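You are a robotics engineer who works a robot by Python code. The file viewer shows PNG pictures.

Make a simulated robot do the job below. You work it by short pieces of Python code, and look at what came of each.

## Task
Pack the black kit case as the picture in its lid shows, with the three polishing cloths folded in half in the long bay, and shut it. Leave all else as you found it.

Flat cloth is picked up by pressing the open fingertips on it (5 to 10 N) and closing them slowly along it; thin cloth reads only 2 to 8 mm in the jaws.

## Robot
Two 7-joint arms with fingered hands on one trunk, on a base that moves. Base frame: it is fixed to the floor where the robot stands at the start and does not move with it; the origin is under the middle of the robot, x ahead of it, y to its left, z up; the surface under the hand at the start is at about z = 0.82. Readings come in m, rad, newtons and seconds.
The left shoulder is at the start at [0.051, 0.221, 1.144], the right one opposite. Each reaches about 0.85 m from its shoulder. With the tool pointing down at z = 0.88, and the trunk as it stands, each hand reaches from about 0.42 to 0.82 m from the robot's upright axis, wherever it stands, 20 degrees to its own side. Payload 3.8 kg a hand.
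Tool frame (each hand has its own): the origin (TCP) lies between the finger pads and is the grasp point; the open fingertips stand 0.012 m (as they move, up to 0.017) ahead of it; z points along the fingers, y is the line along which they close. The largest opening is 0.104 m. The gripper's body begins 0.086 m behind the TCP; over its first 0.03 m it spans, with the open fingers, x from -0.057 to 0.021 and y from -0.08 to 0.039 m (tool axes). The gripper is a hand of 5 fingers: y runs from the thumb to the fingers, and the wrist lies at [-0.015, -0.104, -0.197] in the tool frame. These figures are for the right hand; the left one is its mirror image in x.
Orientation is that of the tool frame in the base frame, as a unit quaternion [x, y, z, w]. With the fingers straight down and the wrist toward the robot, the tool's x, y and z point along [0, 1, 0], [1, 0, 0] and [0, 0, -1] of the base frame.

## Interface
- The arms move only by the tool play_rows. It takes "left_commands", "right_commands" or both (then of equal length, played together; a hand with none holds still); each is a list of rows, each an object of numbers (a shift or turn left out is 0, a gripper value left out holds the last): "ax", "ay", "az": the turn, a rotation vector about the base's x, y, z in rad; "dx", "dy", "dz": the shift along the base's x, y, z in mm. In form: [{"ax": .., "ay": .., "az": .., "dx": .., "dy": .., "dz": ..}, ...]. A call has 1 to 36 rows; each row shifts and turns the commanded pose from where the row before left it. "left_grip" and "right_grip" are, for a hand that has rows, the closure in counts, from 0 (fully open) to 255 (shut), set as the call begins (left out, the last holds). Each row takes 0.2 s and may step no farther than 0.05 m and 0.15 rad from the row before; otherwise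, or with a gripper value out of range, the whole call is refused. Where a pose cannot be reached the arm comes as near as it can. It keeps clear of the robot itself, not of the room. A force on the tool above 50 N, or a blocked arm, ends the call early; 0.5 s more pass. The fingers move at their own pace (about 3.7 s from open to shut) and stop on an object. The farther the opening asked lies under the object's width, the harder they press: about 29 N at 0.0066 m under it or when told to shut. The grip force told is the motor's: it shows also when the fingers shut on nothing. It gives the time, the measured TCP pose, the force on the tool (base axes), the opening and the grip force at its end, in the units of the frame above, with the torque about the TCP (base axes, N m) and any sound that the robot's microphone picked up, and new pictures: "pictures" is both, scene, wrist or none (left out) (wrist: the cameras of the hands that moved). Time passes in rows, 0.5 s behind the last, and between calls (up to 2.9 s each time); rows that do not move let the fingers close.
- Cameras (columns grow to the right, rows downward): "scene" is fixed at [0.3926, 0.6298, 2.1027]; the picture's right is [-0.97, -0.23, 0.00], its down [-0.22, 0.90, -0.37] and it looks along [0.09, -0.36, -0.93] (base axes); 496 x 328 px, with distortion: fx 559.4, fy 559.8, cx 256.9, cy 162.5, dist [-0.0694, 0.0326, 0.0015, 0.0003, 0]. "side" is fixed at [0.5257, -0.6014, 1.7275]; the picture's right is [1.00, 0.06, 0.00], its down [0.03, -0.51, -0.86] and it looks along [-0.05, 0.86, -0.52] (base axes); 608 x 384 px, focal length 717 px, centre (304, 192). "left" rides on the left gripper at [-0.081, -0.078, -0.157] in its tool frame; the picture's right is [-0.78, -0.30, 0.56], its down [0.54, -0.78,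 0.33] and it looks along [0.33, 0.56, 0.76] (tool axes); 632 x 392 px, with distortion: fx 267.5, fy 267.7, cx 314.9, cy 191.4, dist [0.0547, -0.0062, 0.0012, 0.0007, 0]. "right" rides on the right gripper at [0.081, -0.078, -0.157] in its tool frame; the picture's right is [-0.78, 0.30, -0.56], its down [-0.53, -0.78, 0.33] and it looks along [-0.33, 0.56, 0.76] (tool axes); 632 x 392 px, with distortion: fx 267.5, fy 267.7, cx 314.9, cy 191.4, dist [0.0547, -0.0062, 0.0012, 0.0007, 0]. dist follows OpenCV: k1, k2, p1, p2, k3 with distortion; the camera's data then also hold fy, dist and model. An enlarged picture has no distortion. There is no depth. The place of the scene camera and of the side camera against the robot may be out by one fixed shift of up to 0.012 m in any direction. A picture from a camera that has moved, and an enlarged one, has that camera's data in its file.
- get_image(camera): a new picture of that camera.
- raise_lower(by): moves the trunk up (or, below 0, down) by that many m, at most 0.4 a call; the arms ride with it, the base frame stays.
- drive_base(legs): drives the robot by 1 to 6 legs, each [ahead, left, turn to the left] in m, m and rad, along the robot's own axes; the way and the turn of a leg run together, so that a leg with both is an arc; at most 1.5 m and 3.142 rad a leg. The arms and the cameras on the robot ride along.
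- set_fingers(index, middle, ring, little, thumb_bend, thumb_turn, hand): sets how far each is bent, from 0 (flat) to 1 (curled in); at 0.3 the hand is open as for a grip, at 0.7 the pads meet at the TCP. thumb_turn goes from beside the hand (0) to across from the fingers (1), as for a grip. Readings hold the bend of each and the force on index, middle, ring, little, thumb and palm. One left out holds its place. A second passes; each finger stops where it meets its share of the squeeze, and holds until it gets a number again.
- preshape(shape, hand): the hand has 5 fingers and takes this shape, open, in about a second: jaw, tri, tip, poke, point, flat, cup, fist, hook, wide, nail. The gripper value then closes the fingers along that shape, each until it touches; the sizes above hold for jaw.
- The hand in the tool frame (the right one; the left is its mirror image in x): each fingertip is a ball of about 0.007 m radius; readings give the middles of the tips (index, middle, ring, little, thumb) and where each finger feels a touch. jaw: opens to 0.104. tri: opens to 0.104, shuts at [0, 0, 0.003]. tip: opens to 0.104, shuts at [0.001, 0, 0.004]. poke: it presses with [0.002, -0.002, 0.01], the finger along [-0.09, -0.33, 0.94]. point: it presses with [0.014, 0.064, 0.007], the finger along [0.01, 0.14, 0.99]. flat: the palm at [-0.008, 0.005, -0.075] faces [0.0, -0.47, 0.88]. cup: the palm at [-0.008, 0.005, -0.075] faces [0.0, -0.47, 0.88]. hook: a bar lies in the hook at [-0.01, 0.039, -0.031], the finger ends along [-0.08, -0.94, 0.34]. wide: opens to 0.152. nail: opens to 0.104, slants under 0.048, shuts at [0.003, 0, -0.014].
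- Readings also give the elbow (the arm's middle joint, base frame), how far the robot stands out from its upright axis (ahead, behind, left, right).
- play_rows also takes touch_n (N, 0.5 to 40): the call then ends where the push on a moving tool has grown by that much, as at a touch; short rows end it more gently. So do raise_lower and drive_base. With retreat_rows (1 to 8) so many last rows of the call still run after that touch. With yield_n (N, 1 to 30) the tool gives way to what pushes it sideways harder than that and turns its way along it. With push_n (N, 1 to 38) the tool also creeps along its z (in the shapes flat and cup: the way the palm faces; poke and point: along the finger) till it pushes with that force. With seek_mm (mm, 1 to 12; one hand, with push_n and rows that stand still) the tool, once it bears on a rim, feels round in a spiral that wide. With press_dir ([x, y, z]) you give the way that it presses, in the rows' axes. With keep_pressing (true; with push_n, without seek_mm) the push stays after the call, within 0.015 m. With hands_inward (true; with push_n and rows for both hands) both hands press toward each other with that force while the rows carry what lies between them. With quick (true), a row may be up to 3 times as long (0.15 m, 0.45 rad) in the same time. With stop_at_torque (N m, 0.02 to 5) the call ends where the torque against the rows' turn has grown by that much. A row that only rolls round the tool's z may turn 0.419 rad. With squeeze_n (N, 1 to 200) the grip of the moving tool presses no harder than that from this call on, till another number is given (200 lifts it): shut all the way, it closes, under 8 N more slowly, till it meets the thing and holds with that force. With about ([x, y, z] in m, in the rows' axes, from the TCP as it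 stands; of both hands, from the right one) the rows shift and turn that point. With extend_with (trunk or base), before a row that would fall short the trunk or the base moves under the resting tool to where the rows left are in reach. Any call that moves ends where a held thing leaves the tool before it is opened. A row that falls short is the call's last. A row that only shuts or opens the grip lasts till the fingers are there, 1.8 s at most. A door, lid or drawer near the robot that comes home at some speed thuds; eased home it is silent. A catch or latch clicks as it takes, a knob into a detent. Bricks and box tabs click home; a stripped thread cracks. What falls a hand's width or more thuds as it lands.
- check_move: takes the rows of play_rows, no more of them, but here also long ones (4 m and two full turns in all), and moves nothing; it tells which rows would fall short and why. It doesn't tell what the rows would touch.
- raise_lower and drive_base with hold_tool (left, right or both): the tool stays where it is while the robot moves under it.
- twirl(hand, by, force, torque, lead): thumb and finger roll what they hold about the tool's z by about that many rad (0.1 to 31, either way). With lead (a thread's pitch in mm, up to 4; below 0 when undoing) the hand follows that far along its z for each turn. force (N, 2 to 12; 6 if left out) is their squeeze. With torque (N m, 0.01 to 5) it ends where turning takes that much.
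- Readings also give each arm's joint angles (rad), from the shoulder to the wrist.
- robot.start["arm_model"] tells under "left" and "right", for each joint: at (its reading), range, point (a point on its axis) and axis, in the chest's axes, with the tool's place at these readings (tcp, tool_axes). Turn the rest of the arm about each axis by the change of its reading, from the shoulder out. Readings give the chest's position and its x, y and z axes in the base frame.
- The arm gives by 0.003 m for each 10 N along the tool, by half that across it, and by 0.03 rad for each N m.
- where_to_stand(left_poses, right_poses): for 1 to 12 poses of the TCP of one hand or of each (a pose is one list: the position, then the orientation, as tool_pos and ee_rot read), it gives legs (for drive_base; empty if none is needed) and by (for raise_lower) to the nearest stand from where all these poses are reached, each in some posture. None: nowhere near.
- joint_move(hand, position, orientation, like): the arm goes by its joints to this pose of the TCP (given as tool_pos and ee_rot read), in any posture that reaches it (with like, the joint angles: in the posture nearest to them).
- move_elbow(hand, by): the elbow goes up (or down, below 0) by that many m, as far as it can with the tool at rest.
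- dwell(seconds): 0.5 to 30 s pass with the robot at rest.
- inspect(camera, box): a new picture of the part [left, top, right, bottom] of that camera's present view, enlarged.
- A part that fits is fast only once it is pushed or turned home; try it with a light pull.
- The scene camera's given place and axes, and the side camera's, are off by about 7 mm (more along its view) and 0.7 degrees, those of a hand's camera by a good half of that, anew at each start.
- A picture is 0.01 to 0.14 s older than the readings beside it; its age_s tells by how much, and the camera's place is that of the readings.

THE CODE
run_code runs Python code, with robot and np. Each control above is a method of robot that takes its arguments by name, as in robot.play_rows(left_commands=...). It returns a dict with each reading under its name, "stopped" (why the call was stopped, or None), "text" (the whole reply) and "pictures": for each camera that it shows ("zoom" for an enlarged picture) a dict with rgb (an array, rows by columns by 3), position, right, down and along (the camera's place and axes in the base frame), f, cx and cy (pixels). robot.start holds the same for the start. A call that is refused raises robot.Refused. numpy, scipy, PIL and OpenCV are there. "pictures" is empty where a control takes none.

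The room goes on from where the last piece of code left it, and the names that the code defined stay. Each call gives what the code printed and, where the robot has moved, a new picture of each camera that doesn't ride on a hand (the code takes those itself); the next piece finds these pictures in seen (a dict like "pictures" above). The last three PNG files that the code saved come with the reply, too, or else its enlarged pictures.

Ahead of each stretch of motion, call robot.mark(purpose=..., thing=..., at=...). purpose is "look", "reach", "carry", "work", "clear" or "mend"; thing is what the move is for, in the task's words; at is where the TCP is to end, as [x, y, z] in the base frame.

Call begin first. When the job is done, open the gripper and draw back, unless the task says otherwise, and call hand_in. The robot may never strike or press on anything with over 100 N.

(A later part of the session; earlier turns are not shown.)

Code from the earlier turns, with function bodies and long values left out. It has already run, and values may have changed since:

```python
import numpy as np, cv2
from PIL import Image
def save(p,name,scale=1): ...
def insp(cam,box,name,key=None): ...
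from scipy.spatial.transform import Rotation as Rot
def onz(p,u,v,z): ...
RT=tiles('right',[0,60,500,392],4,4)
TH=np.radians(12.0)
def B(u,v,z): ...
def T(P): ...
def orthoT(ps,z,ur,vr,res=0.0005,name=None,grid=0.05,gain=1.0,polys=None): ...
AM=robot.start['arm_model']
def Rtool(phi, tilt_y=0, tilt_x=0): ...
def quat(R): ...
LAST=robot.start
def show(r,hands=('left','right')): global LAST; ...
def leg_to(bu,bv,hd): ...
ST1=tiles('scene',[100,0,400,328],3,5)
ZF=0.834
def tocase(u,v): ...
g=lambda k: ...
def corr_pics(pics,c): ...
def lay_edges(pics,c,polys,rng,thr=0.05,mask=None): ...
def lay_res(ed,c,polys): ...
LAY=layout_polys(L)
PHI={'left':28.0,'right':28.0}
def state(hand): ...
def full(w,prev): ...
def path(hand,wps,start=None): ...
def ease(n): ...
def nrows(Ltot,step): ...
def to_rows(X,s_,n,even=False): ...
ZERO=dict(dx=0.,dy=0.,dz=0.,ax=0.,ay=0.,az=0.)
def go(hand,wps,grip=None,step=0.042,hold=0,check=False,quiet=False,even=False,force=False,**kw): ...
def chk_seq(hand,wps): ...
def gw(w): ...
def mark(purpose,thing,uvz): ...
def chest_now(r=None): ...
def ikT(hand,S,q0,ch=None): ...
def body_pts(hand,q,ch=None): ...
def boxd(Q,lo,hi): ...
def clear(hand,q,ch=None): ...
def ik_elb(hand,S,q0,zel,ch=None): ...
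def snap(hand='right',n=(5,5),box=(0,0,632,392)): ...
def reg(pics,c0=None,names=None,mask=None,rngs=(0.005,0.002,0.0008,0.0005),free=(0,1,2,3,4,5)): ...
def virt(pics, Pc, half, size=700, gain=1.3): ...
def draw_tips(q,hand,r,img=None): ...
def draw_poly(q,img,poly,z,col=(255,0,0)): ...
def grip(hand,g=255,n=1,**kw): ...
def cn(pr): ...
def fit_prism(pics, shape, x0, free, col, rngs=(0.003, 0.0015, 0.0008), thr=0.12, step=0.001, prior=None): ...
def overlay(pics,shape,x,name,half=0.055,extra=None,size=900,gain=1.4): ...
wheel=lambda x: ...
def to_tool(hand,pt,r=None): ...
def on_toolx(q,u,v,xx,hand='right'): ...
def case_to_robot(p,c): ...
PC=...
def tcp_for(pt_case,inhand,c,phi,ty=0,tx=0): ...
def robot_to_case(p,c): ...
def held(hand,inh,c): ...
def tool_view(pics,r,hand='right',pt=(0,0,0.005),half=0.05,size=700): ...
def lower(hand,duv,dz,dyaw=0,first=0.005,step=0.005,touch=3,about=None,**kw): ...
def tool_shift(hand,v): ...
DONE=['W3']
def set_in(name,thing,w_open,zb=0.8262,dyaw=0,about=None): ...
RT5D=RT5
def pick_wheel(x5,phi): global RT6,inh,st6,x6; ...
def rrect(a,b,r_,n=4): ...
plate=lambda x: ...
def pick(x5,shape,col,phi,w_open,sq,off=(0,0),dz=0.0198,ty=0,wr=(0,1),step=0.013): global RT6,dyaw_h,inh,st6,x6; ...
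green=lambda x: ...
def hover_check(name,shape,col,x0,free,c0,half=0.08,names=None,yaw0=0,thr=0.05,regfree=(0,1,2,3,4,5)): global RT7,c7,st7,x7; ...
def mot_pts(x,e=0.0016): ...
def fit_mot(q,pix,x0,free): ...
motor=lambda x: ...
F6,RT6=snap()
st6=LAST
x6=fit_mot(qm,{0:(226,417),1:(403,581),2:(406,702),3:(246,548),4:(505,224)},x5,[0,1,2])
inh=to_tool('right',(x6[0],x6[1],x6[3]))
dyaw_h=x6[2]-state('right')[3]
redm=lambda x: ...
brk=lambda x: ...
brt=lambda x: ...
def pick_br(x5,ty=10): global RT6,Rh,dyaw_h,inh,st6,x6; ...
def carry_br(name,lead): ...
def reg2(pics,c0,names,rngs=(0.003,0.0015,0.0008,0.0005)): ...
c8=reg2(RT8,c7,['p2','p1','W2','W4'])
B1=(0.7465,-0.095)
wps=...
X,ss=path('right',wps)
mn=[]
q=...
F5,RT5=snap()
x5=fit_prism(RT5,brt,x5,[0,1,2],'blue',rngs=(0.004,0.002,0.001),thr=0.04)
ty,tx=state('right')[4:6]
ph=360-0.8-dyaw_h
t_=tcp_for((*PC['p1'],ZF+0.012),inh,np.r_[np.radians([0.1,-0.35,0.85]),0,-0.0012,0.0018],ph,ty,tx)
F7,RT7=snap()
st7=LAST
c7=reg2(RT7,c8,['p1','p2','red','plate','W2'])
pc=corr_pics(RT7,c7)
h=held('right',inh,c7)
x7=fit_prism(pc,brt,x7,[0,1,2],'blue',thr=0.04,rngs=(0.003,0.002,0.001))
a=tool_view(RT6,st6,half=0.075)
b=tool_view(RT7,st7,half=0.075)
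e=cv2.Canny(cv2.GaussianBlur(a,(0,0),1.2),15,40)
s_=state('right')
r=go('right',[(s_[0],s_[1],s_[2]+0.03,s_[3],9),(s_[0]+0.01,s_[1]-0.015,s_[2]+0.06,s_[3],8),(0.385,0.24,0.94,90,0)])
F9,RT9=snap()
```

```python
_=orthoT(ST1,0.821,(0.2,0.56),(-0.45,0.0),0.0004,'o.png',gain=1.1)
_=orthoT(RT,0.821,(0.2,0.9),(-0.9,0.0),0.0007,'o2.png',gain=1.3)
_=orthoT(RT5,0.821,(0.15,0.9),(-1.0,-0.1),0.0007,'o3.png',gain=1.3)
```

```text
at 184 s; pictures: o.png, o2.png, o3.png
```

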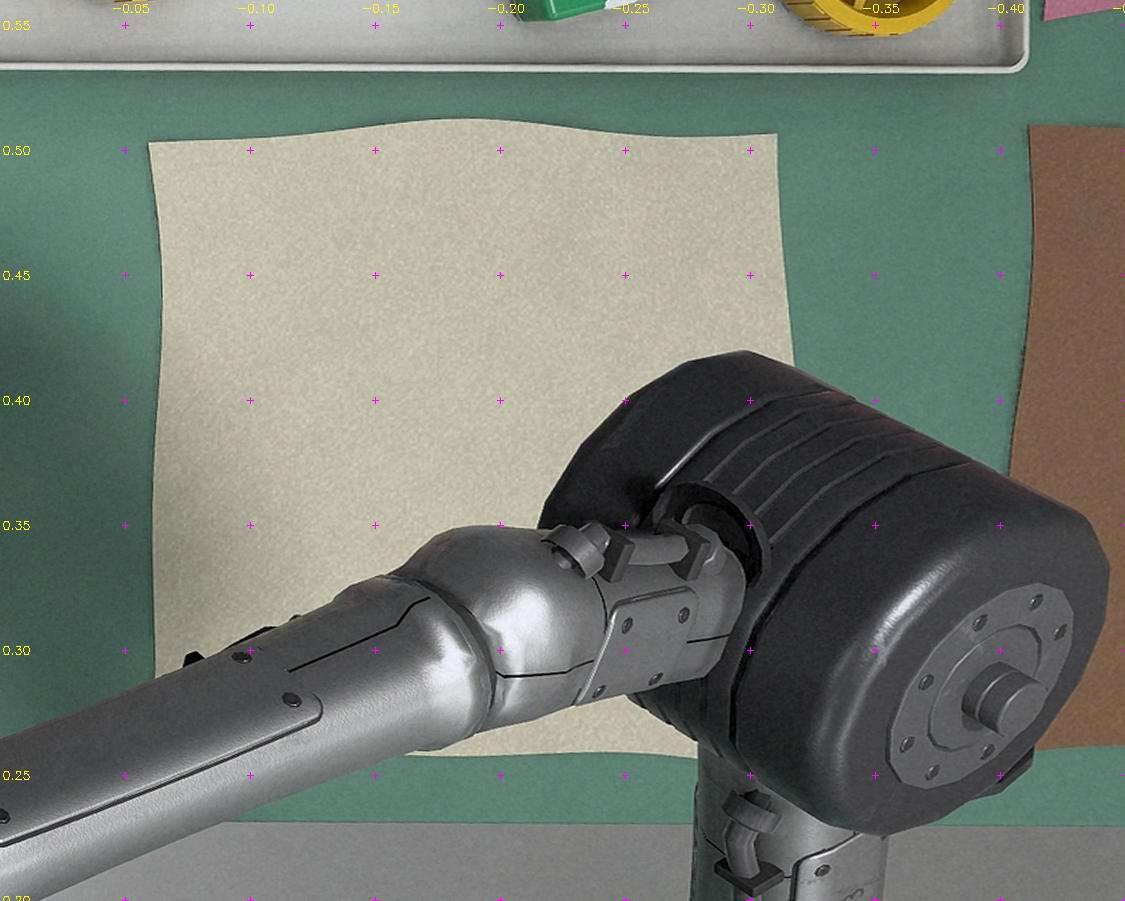

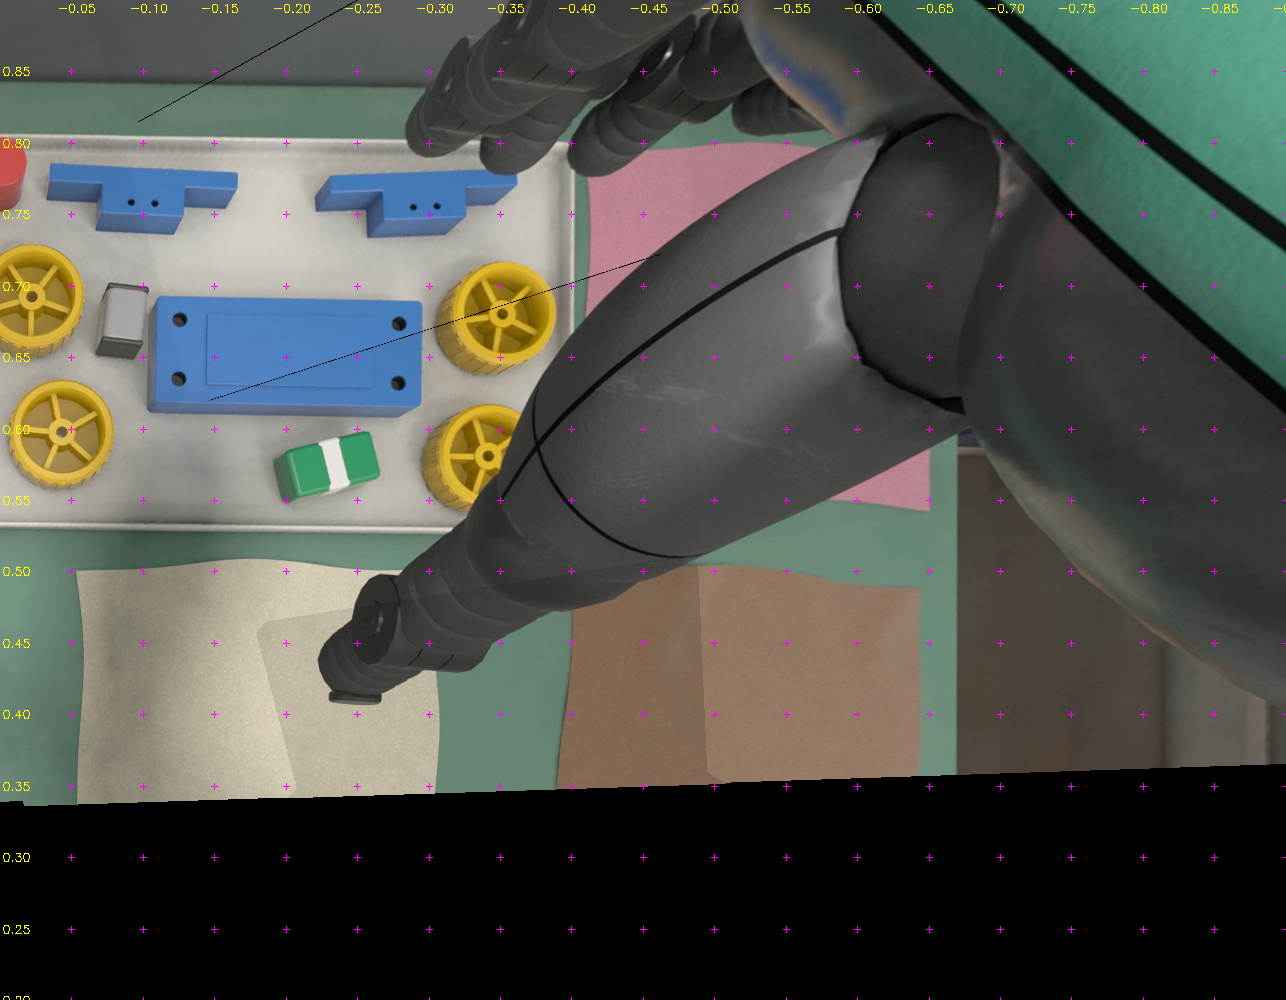

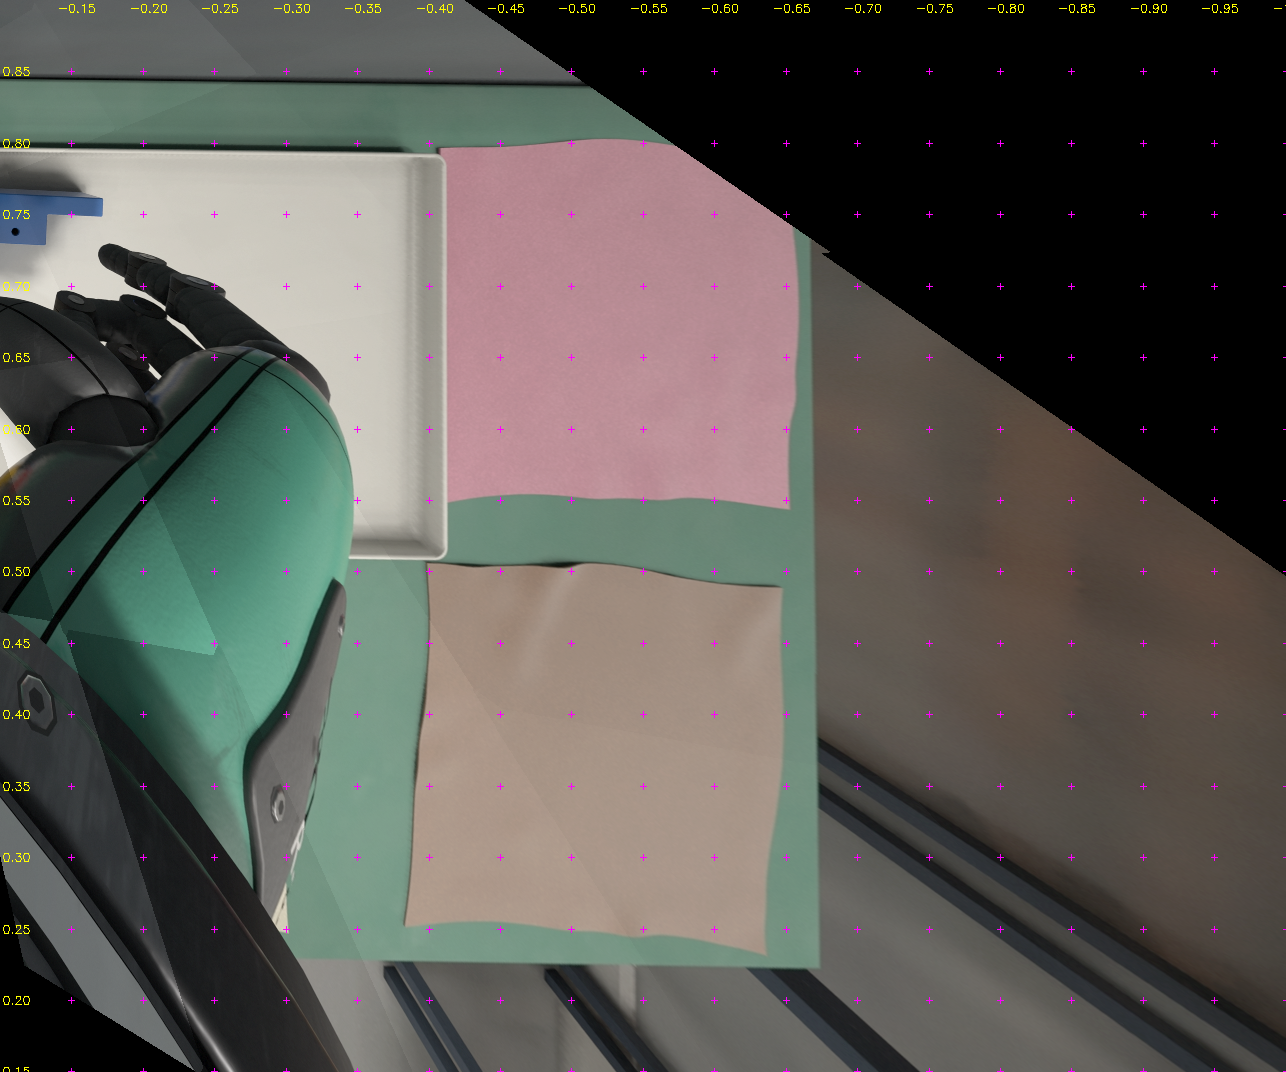

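```python
qa=virt(RT5,B(0.2,-1.0,0.7),0.9,1000,1.5); Image.fromarray(qa['rgb']).save('a.png')
qb=virt(RT5D,B(0.4,-1.0,0.7),0.8,1000,1.5); Image.fromarray(qb['rgb']).save('b.png')
print(T(qa['position']),T(qb['position']))
qc=virt(RT9,B(0.1,0.4,0.3),0.45,800,1.5); Image.fromarray(qc['rgb']).save('c.png')
```

```text
[ 0.80664375 -0.01963984  1.0522    ] [ 0.57649076 -0.21454755  1.0414    ]
at 184 s; pictures: a.png, b.png, c.png
```

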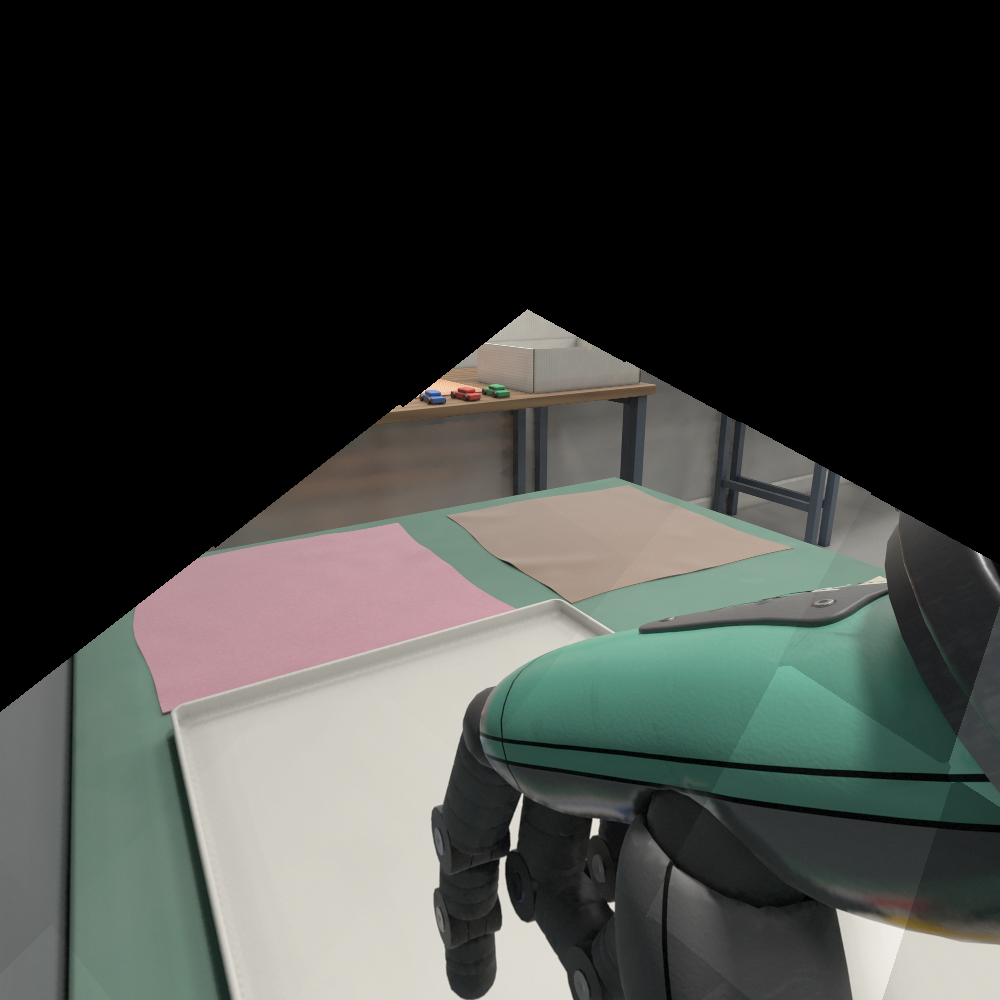

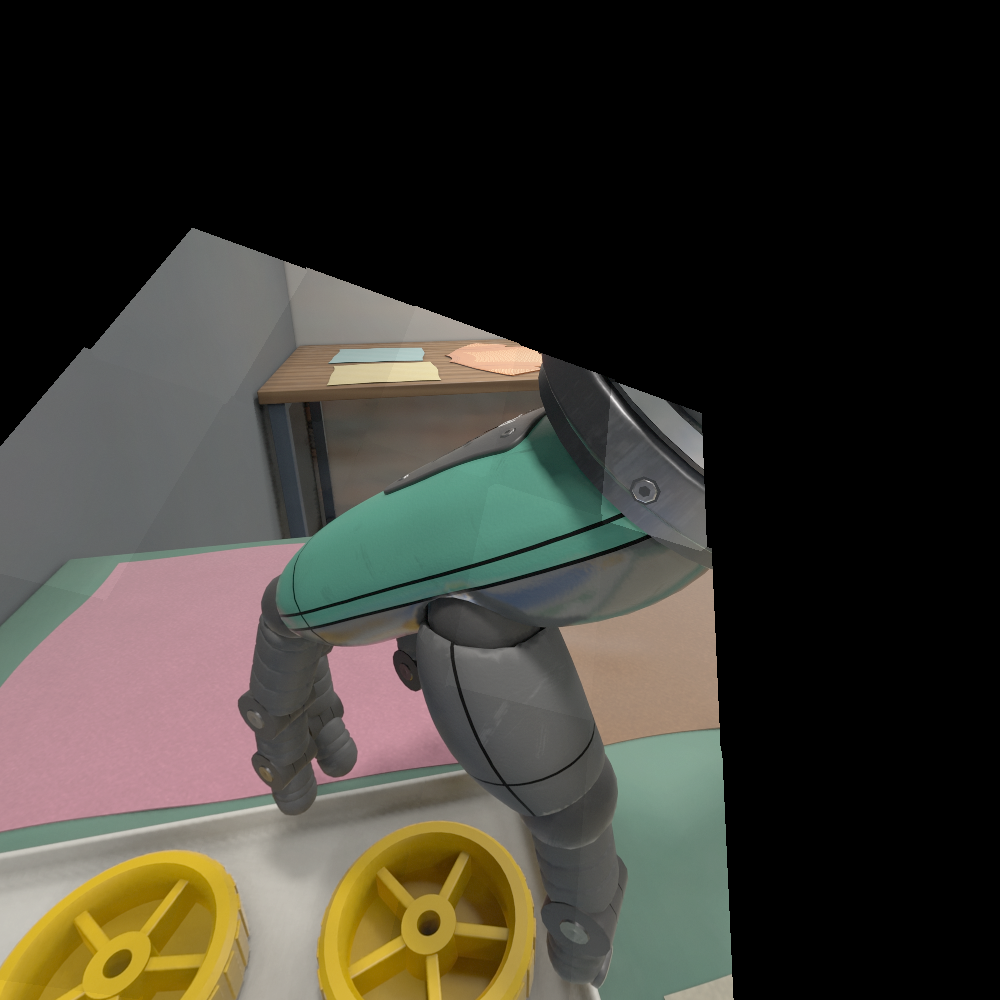

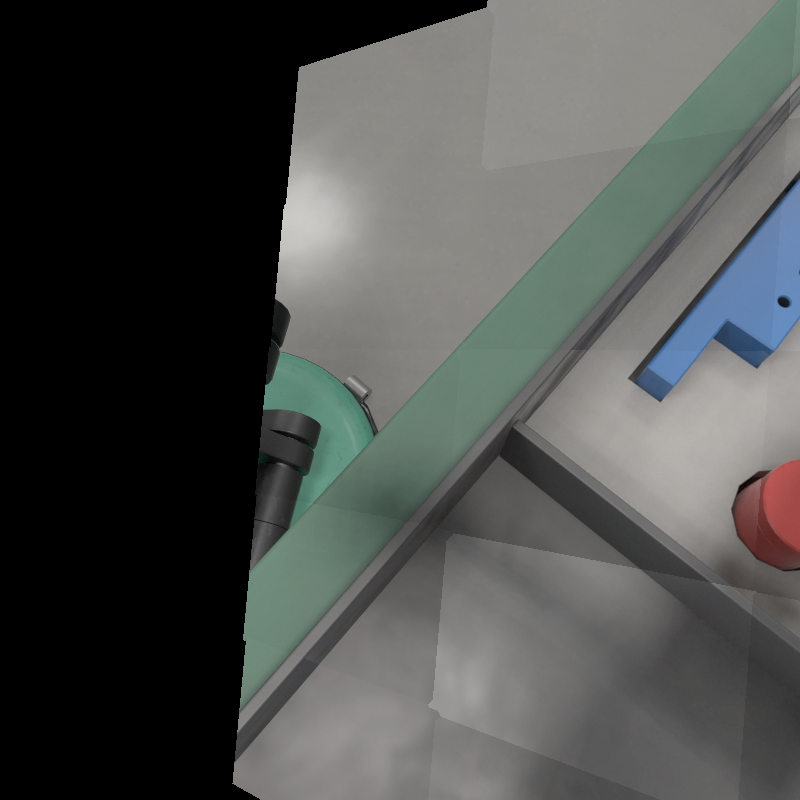

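```python
print(T(onz(qb,258,392,0.75)),T(onz(qb,258,392,0.82)),T(onz(qa,655,385,0.78)))
c,Rc=chest_now(); x_,y_,h_=LAST['robot x, y, heading']; Rz=Rot.from_euler('z',h_).as_matrix(); CH0=(Rz.T@(c-[x_,y_,0]),Rz.T@Rc); print(CH0)
def chest_at(bu,bv,hd):
    Rz=Rot.from_euler('z',TH+np.radians(hd)).as_matrix(); return B(bu,bv,0)+Rz@CH0[0],Rz@CH0[1]
def evalpose(hand,S,st,zels=(0.98,1.04,1.12)):
    ch=chest_at(*st); rg=np.array(AM[hand]['range']); best=None
    for zel in zels:
        for seed in ([1.7,1.0,-1.3,1.7,1.5,-1.1,0],[0.6,1.3,0.3,1.9,1.5,-1.5,0]):
            q,e,el=ik_elb(hand,S,seed,zel,ch); m=np.minimum(q-rg[:,0],rg[:,1]-q).min()
            if e<0.001 and el[2]>0.96 and (best is None or m>best[0]): best=(m,q,el)
    return best
def evalpair(SL,SR,st):
    a=evalpose('left',SL,st); b=evalpose('right',SR,st)
    if a is None or b is None: return 'L' if a is None else 'R',None
    ch=chest_at(*st); QL,rl,_=body_pts('left',a[1],ch); QR,rr,_=body_pts('right',b[1],ch)
    d=(np.linalg.norm(QL[:,None]-QR[None],axis=-1)-rl[:,None]-rr[None]).min()
    return (round(float(a[0]),2),round(float(b[0]),2),round(float(d),3),round(float(clear('left',a[1],ch)[0]['lid']),3)),(a,b)
cases={'cream':((0.455,-0.179,0.83,-90),(0.305,-0.179,0.83,90)),'bay':((0.495,0.205,0.845,-90),(0.345,0.205,0.845,90)),'mid':((0.495,0.05,0.96,-90),(0.345,0.05,0.96,90))}
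for st in [(-0.05,0.0,0),(-0.1,0.0,0),(-0.15,0.0,0),(-0.1,0.05,-10),(-0.1,-0.05,10)]:
    print(st,[(k,evalpair(*v,st)[0]) for k,v in cases.items()])
for k,v in cases.items():
    o=evalpair(*v,(-0.1,0,0))[1]
    if o: print(k,o[0][1].round(2),o[0][2].round(2),o[1][1].round(2),o[1][2].round(2))
```

```text
[ 0.87457961 -1.7108547   0.75      ] [ 0.80297282 -1.35141235  0.82      ] [-0.73888851 -1.58151597  0.78      ]
(array([ 0.05365641, -0.00087131,  1.0391    ]), array([[ 0.95751593, -0.00087115,  0.28826686],
       [ 0.00085155,  1.00002487,  0.0001221 ],
       [-0.2883    ,  0.0001    ,  0.9575    ]]))
(-0.05, 0.0, 0) [('cream', (0.52, 0.12, 0.046, 0.128)), ('bay', (0.68, 0.52, 0.046, 0.024)), ('mid', (0.58, 0.5, 0.046, 0.042))]
(-0.1, 0.0, 0) [('cream', (0.42, 0.31, 0.046, 0.132)), ('bay', (0.65, 0.5, 0.046, 0.024)), ('mid', (0.51, 0.68, 0.046, 0.042))]
(-0.15, 0.0, 0) [('cream', (0.24, 0.5, 0.046, 0.132)), ('bay', (0.61, 0.44, 0.046, 0.024)), ('mid', (0.4, 0.68, 0.046, 0.042))]
(-0.1, 0.05, -10) [('cream', (0.56, 0.49, 0.046, 0.132)), ('bay', (0.69, 0.41, 0.046, 0.024)), ('mid', (0.58, 0.67, 0.046, 0.042))]
(-0.1, -0.05, 10) [('cream', (0.27, 0.15, 0.046, 0.132)), ('bay', (0.58, 0.59, 0.046, 0.024)), ('mid', (0.4, 0.6, 0.046, 0.042))]
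cream [ 1.91  0.02 -1.65  1.08  2.02 -0.98 -0.63] [0.28 0.2  1.04] [ 2.1   1.38 -1.82  2.21  2.08 -1.08 -0.88] [ 0.08 -0.5   1.04]
bay [ 1.93  0.87 -1.63  1.32  2.21 -1.31 -1.2 ] [0.2  0.42 1.04] [ 1.91  0.1  -1.57  1.53  1.72 -0.94 -0.17] [ 0.29 -0.22  1.04]
mid [ 1.87  0.5  -1.17  1.25  1.91 -1.49 -0.77] [0.26 0.34 1.04] [ 2.23  0.58 -1.6   1.84  2.12 -1.04 -0.35] [ 0.24 -0.36  1.12]
at 184 s; pictures: none, as the robot has not moved
```

```python
def go2(wL,wR,gl=None,gr=None,step=0.042,hold=0,check=False,even=False,force=False,**kw):
    XL,sl=path('left',wL); XR,sr=path('right',wR); Lm=max(sl[-1],sr[-1])
    n=int(np.ceil(Lm/step)) if even else nrows(Lm,step)
    rl=to_rows(XL,sl,n,even)+[ZERO]*hold; rr=to_rows(XR,sr,n,even)+[ZERO]*hold
    ck=[l for l in robot.check_move(left_commands=rl,right_commands=rr)['text'].split('\n') if 'fingertips' not in l]
    if check or (not any('every row' in l for l in ck) and not force):
        print('CHECK',len(rl),ck)
        if not check: raise RuntimeError('not in reach')
        return
    a=dict(left_commands=rl,right_commands=rr)
    if gl is not None: a['left_grip']=int(gl)
    if gr is not None: a['right_grip']=int(gr)
    r=robot.play_rows(**a,**kw); PHI['left']=XL[-1,3]; PHI['right']=XR[-1,3]; show(r); return r
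mark('reach','cream polishing cloth',(0.305,-0.18,0.83))
r=robot.drive_base(legs=[leg_to(-0.1,0.03,-8)]); PHI['left']=-8; PHI['right']=54; show(r); print(r['stands out'])
r=robot.preshape(shape='jaw',hand='right'); show(r,('right',))
go2([(0.43,0.15,1.0,-45),(0.455,-0.10,0.92,-83),(0.455,-0.18,0.875,-90)],[(0.305,-0.18,0.875,90)],check=True)
```

```text
t 186.2 stopped None base [-0.1063, 0.0103, 0.078]
left uvz [0.347  0.4206 1.0835] phi -7.5 zax [-0.  0. -1.] F [0.2, 0.1, 0.5] w 0.1036 gf 0.0 elb [0.09 0.52 1.  ] q [ 0.62  1.38  0.69  1.94  1.52 -1.98  0.26] ff [0.0, 0.0, 0.0, 0.1, 0.1, 0.1]
right uvz [ 0.2917 -0.0817  0.9405] phi 54.5 zax [ 0.  0. -1.] F [0.1, 0.0, 0.2] w 0.0682 gf 0.0 elb [ 0.08 -0.46  1.1 ] q [ 2.31  1.06 -1.64  2.32  1.81 -1.02  0.23] ff [0.0, 0.0, 0.0, 0.1, 0.1, 0.0]
[0.47, 0.37, 0.57, 0.52]
t 187.1 stopped None base [-0.1064, 0.0103, 0.078]
right uvz [ 0.2921 -0.0814  0.9403] phi 54.5 zax [ 0.  0. -1.] F [0.3, 0.2, 0.5] w 0.0946 gf 0.0 elb [ 0.08 -0.46  1.1 ] q [ 2.31  1.06 -1.64  2.32  1.81 -1.02  0.22] ff [0.0, 0.1, 0.0, 0.0, 0.0, 0.0]
CHECK 18 ['left hand would fall short: row 14, 15, 16, 17, 18 (row 14: joint 2 at its end (1 is at the shoulder); short by 0.018 m and 0.035 rad; another posture of the arm reaches the last pose; with extend_with the robot looks for a place from which the rows are in reach)']
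at 187 s; pictures: scene, side
```

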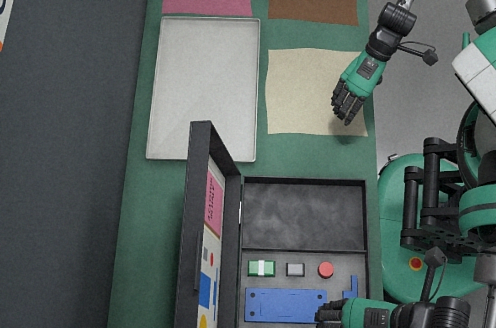

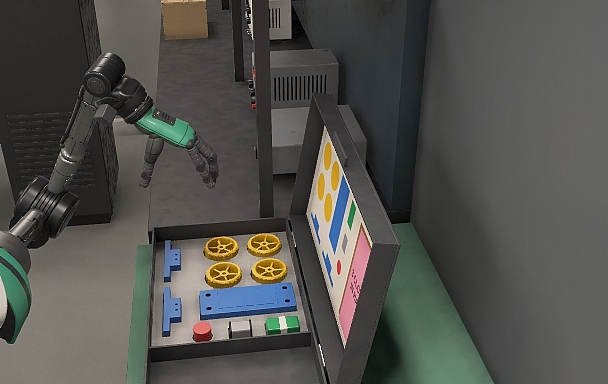

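```python
mark('reach','cream polishing cloth',(0.455,-0.18,0.83))
r=robot.move_elbow(hand='left',by=0.2); show(r,('left',))
go2([(0.43,0.15,1.0,-45),(0.455,-0.10,0.92,-83),(0.455,-0.18,0.875,-90)],[(0.305,-0.18,0.875,90)],check=True)
go2([(0.43,0.15,1.0,-45),(0.455,-0.10,0.92,-83),(0.455,-0.18,0.875,-90),(0.455,-0.18,0.825,-90),(0.455,-0.18,0.95,-90),(0.495,0.0,0.95,-90),(0.495,0.21,0.85,-90)],[(0.305,-0.18,0.875,90)],check=True,step=0.048)
```

```text
t 189.7 stopped None base [-0.1063, 0.0103, 0.078]
left uvz [0.347  0.4214 1.0843] phi -7.4 zax [-0.    0.01 -1.  ] F [0.1, 0.0, 0.3] w 0.1036 gf 0.1 elb [0.05 0.53 1.03] q [-0.32  1.45  1.51  1.94  1.62 -1.83  0.26] ff [0.0, 0.1, 0.0, 0.0, 0.0, 0.1]
extra {'left hand out of reach, approached as far as the arm can': 'row 1'}
CHECK 18 ['left hand would fall short: row 14, 15, 16, 17, 18 (row 14: joint 2 at its end (1 is at the shoulder); short by 0.018 m and 0.035 rad; another posture of the arm reaches the last pose; with extend_with the robot looks for a place from which the rows are in reach)']
CHECK 28 ['left hand would fall short: row 12, 13, 14, 15, 17, 18 (row 12: joint 2 at its end (1 is at the shoulder); short by 0.024 m and 0.052 rad; another posture of the arm reaches the last pose; with extend_with the robot looks for a place from which the rows are in reach)']
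at 190 s; pictures: scene, side
```

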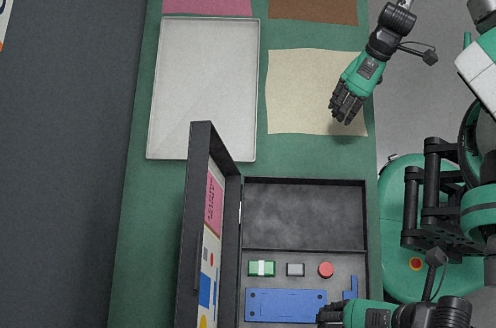

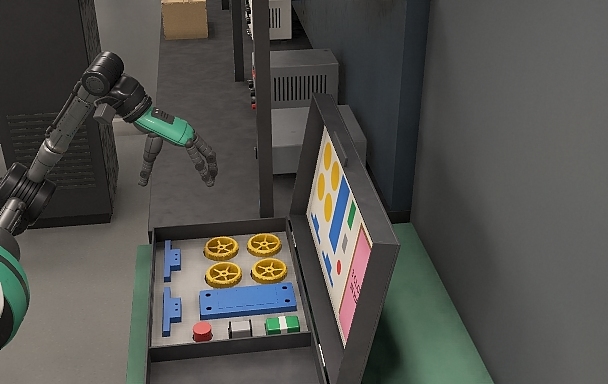

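```python
qL0=np.array(LAST['left_joint angles'])
for tgt in [(0.455,-0.18,0.885,-90),(0.455,-0.10,0.92,-88),(0.455,0.0,0.96,-80),(0.45,0.15,1.0,-60)]:
  for zel in (1.04,1.1):
    q1,e,el=ik_elb('left',tgt,[1.9,0.3,-1.6,1.2,2.0,-1.0,-0.6],zel); qs=[qL0+(q1-qL0)*f for f in np.linspace(0,1,21)]; cs=[clear('left',q) for q in qs]
    pp=np.array([c[1] for c in cs]); a,b=pp[0],pp[-1]; tt=np.clip((pp-a)@(b-a)/((b-a)@(b-a)),0,1); dev=np.linalg.norm(pp-a-tt[:,None]*(b-a),axis=1).max()
    els=np.array([body_pts('left',q)[0][0] for q in qs])
    print(tgt,q1.round(2),round(e,4),el.round(2),{k:float(round(min(c[0][k] for c in cs),3)) for k in cs[0][0]},'dev %.2f'%dev,'elbow min',els[els[:,2].argmin()].round(2))
    if tgt[1]==-0.18 and zel==1.1: print(pp[::2].round(2))
```

```text
(0.455, -0.18, 0.885, -90) [ 1.87  0.14 -1.43  1.16  1.8  -1.12 -0.47] 0.0 [0.31 0.21 1.04] {'lid': -0.011, 'post': 0.126, 'low': 0.802, 'wall': 0.257} dev 0.17 elbow min [0.17 0.43 0.87]
(0.455, -0.18, 0.885, -90) [ 2.11  0.13 -1.81  1.16  2.22 -0.92 -0.58] 0.0 [0.3  0.21 1.1 ] {'lid': 0.012, 'post': 0.133, 'low': 0.813, 'wall': 0.275} dev 0.13 elbow min [0.16 0.44 0.88]
[[ 0.35  0.42  1.08]
 [ 0.37  0.43  1.04]
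 [ 0.39  0.41  0.99]
 [ 0.43  0.36  0.95]
 [ 0.47  0.27  0.93]
 [ 0.49  0.16  0.93]
 [ 0.48  0.05  0.94]
 [ 0.46 -0.06  0.95]
 [ 0.43 -0.13  0.93]
 [ 0.42 -0.18  0.91]
 [ 0.46 -0.18  0.89]]
(0.455, -0.1, 0.92, -88) [ 1.86  0.39 -1.33  1.41  1.78 -1.21 -0.41] 0.0 [0.31 0.28 1.04] {'lid': 0.02, 'post': 0.148, 'low': 0.826, 'wall': 0.282} dev 0.13 elbow min [0.18 0.44 0.89]
(0.455, -0.1, 0.92, -88) [ 2.11  0.41 -1.68  1.41  2.09 -1.02 -0.49] 0.0 [0.3  0.29 1.1 ] {'lid': 0.038, 'post': 0.156, 'low': 0.839, 'wall': 0.295} dev 0.11 elbow min [0.17 0.45 0.9 ]
(0.455, 0.0, 0.96, -80) [ 1.84  0.67 -1.2   1.63  1.77 -1.32 -0.3 ] 0.0 [0.28 0.36 1.04] {'lid': 0.05, 'post': 0.177, 'low': 0.857, 'wall': 0.31} dev 0.10 elbow min [0.16 0.47 0.92]
(0.455, 0.0, 0.96, -80) [ 2.15  0.72 -1.59  1.63  2.02 -1.12 -0.37] 0.0 [0.27 0.37 1.1 ] {'lid': 0.066, 'post': 0.185, 'low': 0.873, 'wall': 0.321} dev 0.08 elbow min [0.14 0.49 0.94]
(0.45, 0.15, 1.0, -60) [ 1.81  1.08 -1.03  1.83  1.77 -1.42 -0.12] 0.0 [0.21 0.46 1.04] {'lid': 0.082, 'post': 0.205, 'low': 0.907, 'wall': 0.336} dev 0.05 elbow min [0.13 0.5  0.97]
(0.45, 0.15, 1.0, -60) [ 2.34  1.13 -1.67  1.83  1.98 -1.21 -0.19] 0.0 [0.19 0.47 1.1 ] {'lid': 0.082, 'post': 0.212, 'low': 0.922, 'wall': 0.337} dev 0.03 elbow min [0.11 0.51 0.99]
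at 190 s; pictures: none, as the robot has not moved
```

```python
tgt=(0.455,0.01,0.965,-80)
q1,e,el=ik_elb('left',tgt,[2.15,0.72,-1.59,1.63,2.02,-1.12,-0.37],1.11)
r=robot.joint_move(hand='left',position=[float(a) for a in B(*tgt[:3])],orientation=[float(a) for a in quat(Rtool(tgt[3]))],like=[float(a) for a in q1]); PHI['left']=-80; show(r,('left',))
r=go2([(0.455,-0.11,0.925,-88),(0.455,-0.18,0.875,-90)],[(0.305,-0.18,0.875,90)],gl=gw(0.05),gr=gw(0.05),step=0.03)
FL,LT1=snap('left'); FR,RT10=snap('right')
_=orthoT(LT1,0.821,(0.2,0.56),(-0.4,0.02),0.0006,'o.png',gain=1.2)
_=orthoT(RT10,0.821,(0.2,0.56),(-0.4,0.02),0.0006,'o2.png',gain=1.2)
print(r['left_fingertips'],r['right_fingertips'])
```

```text
t 196.9 stopped None base [-0.1063, 0.0103, 0.078]
left uvz [0.4559 0.0097 0.9649] phi -80.1 zax [ 0.  0. -1.] F [-0.3, 0.2, 0.3] w 0.1036 gf 0.1 elb [0.27 0.38 1.1 ] q [ 2.13  0.74 -1.56  1.63  2.02 -1.15 -0.38] ff [0.0, 0.0, 0.0, 0.1, 0.1, 0.0]
t 199.8 stopped None base [-0.1063, 0.0103, 0.078]
left uvz [ 0.4544 -0.18    0.8748] phi -89.9 zax [-0.01  0.   -1.  ] F [0.1, 0.2, 0.4] w 0.0504 gf 0.1 elb [0.31 0.21 1.06] q [ 1.95  0.15 -1.59  1.16  1.96 -1.02 -0.5 ] ff [0.0, 0.0, 0.0, 0.0, 0.1, 0.0]
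right uvz [ 0.3048 -0.1791  0.8751] phi 90.0 zax [ 0. -0. -1.] F [0.0, -0.3, 0.3] w 0.05 gf 0.0 elb [ 0.06 -0.48  1.05] q [ 2.    1.2  -1.61  2.06  2.15 -1.21 -0.92] ff [0.0, 0.0, 0.0, 0.0, 0.0, 0.1]
extra {"left joints allow a turn about the tool's z of": [0.698, -1.745], "right joints allow a turn about the tool's z of": [1.222, -2.443]}
[[-0.0068, 0.0321, 0.0039], [0.0106, 0.0335, 0.0041], [0.0264, 0.0327, -0.0005], [0.0419, 0.0344, -0.0117], [0.0002, -0.033, 0.0026]] [[0.0062, 0.0329, 0.0044], [-0.011, 0.0316, 0.0031], [-0.0269, 0.0333, 0.0002], [-0.0416, 0.0346, -0.0126], [0.0, -0.0332, 0.0026]]
at 200 s; pictures: scene, side, o.png, o2.png
```

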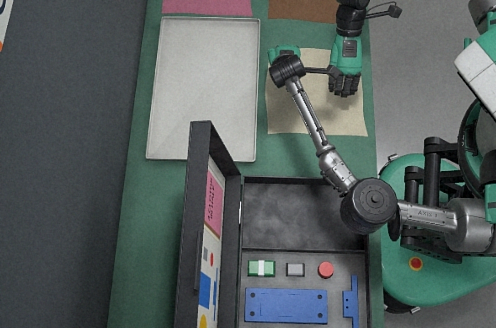

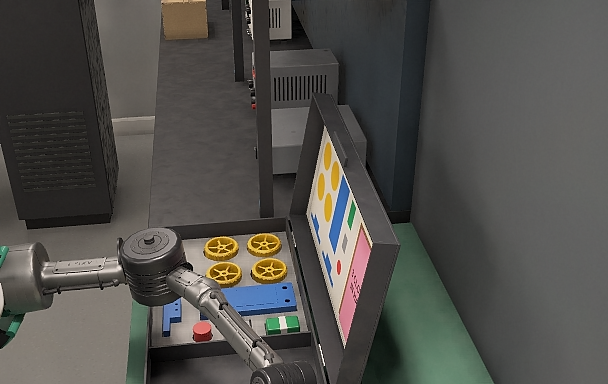

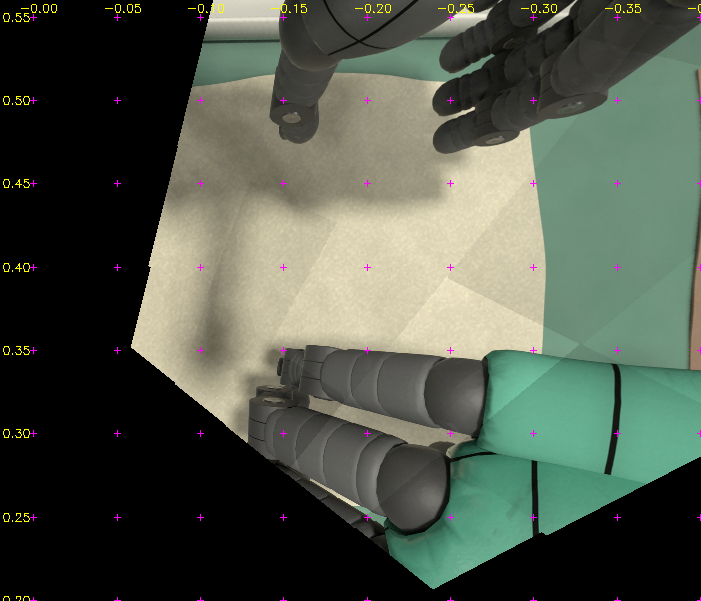

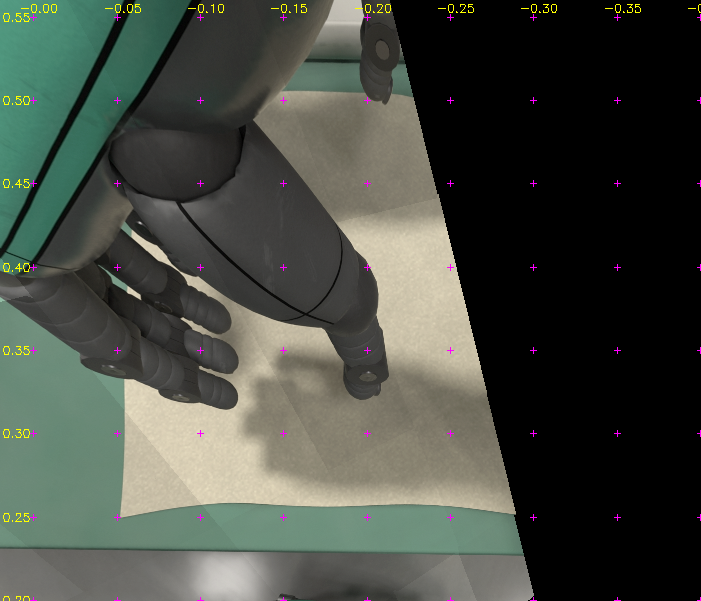

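```python
r=go2([(0.459,-0.178,0.838,-90,0,0)],[(0.305,-0.179,0.838,90,0,0)],step=0.014,touch_n=6)
def press2(n=6,push=7,**kw):
    r=robot.play_rows(left_commands=[ZERO]*n,right_commands=[ZERO]*n,push_n=push,**kw); show(r); return r
r=press2(6,7)
```

```text
t 201.8 stopped None base [-0.1063, 0.0103, 0.078]
left uvz [ 0.4586 -0.1774  0.8377] phi -89.9 zax [ 0.  0. -1.] F [-0.2, 0.1, 0.4] w 0.0504 gf 0.0 elb [0.31 0.21 1.04] q [ 1.9   0.16 -1.63  1.17  1.94 -0.96 -0.52] ff [0.0, 0.1, 0.0, 0.0, 0.0, 0.1]
right uvz [ 0.3047 -0.179   0.8377] phi 89.9 zax [ 0.    0.01 -1.  ] F [0.3, 0.0, 0.5] w 0.05 gf 0.0 elb [ 0.05 -0.48  1.04] q [ 1.97  1.21 -1.68  2.07  2.12 -1.13 -0.97] ff [0.0, 0.1, 0.0, 0.1, 0.0, 0.0]
extra {"left joints allow a turn about the tool's z of": [0.698, -1.745], "right joints allow a turn about the tool's z of": [1.222, -2.618]}
t 203.2 stopped None base [-0.1064, 0.0103, 0.078]
left uvz [ 0.4583 -0.1784  0.8271] phi -89.9 zax [ 0.   -0.01 -1.  ] F [0.2, 0.5, 7.7] w 0.05 gf 0.1 elb [0.31 0.21 1.04] q [ 1.88  0.16 -1.63  1.17  1.92 -0.94 -0.53] ff [0.0, 0.0, 0.1, 0.1, 1.7, 0.0]
right uvz [ 0.3045 -0.1786  0.8297] phi 89.9 zax [ 0.    0.01 -1.  ] F [0.5, -0.9, 7.8] w 0.0502 gf 0.1 elb [ 0.05 -0.48  1.04] q [ 1.95  1.21 -1.69  2.07  2.11 -1.11 -0.98] ff [0.1, 0.0, 0.0, 0.0, 0.0, 0.0]
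extra {'left_mean force': [-0.05, 0.27, 1.99], 'left_touch': [None, None, None, None, [-0.0036, -0.0373, 0.0115]], 'right_mean force': [0.3, -0.32, 3.09], "left joints allow a turn about the tool's z of": [0.698, -1.745], "right joints allow a turn about the tool's z of": [1.222, -2.618]}
at 203 s; pictures: scene, side
```

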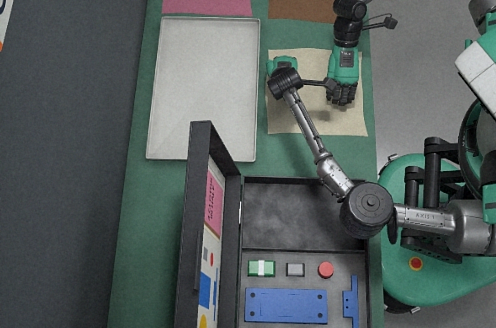

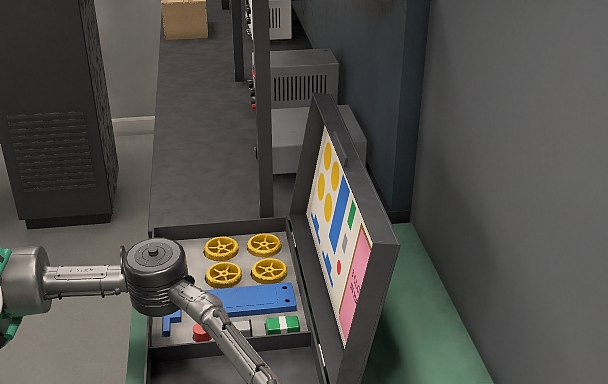

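```python
print(LAST['left_fingertips'],LAST['right_fingertips'])
def two(name='w.png',s=1.2):
    a=robot.get_image(camera='left')['pictures']['left']; b=robot.get_image(camera='right')['pictures']['right']
    za=robot.inspect(camera='left',box=[200,140,500,392])['pictures']['zoom']; zb=robot.inspect(camera='right',box=[130,140,430,392])['pictures']['zoom']
    w=lambda p:cv2.resize(p['rgb'],(632,392))
    im=np.vstack([np.hstack([a['rgb'],b['rgb']]),np.hstack([w(za),w(zb)])]); im=np.clip(255*(im/255.)**0.85,0,255).astype(np.uint8)
    Image.fromarray(im).resize((int(im.shape[1]*s),int(im.shape[0]*s)),Image.LANCZOS).save(name); return a,b
two('w0.png')
mark('work','cream polishing cloth',(0.305,-0.179,0.83))
r=press2(14,7,left_grip=255,right_grip=255,squeeze_n=7)
print(r['left_fingertips'],r['right_fingertips'])
_=two('w.png')
p=insp('scene',[255,30,385,150],'a.png')
```

```text
[[-0.0068, 0.0321, 0.0039], [0.0106, 0.0313, 0.004], [0.0264, 0.0327, -0.0005], [0.0419, 0.0344, -0.0117], [0.0002, -0.033, 0.0026]] [[0.0057, 0.0324, 0.0037], [-0.011, 0.0316, 0.0031], [-0.0269, 0.0333, 0.0002], [-0.0416, 0.0346, -0.0126], [0.0, -0.0332, 0.0026]]
t 205.5 stopped stopped in row 1 (right hand): the held thing left the tool; the commanded pose is now the measured one base [-0.1063, 0.0103, 0.078]
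left uvz [ 0.4594 -0.1774  0.8276] phi -89.9 zax [ 0.  0. -1.] F [-0.3, 1.2, 2.5] w 0.015 gf 0.0 elb [0.31 0.21 1.04] q [ 1.88  0.16 -1.63  1.17  1.92 -0.95 -0.53] ff [0.1, 0.1, 0.0, 0.0, 1.3, 0.1]
right uvz [ 0.3044 -0.1787  0.8294] phi 89.9 zax [ 0.01  0.01 -1.  ] F [0.7, 0.0, 0.6] w 0.0252 gf 7.2 elb [ 0.05 -0.48  1.04] q [ 1.95  1.21 -1.68  2.08  2.11 -1.11 -0.98] ff [0.0, 0.0, 0.0, 0.0, 0.0, 0.0]
extra {'left_touch': [None, None, None, None, [-0.0035, -0.0197, 0.0132]], "left joints allow a turn about the tool's z of": [0.698, -1.745], "right joints allow a turn about the tool's z of": [1.222, -2.618], 'stopped in row 1 (right hand)': 'the held thing left the tool; the commanded pose is now the measured one'}
[[-0.0068, 0.0321, 0.0039], [0.0111, 0.0012, 0.004], [0.0276, 0.0006, 0.0008], [0.0434, 0.004, -0.0117], [0.0002, -0.0165, 0.0046]] [[0.0054, 0.0208, 0.0026], [-0.0109, 0.014, 0.0027], [-0.0272, 0.0151, 0.0003], [-0.0431, 0.0179, -0.0123], [0.0009, -0.0142, 0.0016]]
a.png (324, 496, 3) 1499.3 77.5 357.7
at 206 s; pictures: scene, side, w0.png, w.png, a.png
```

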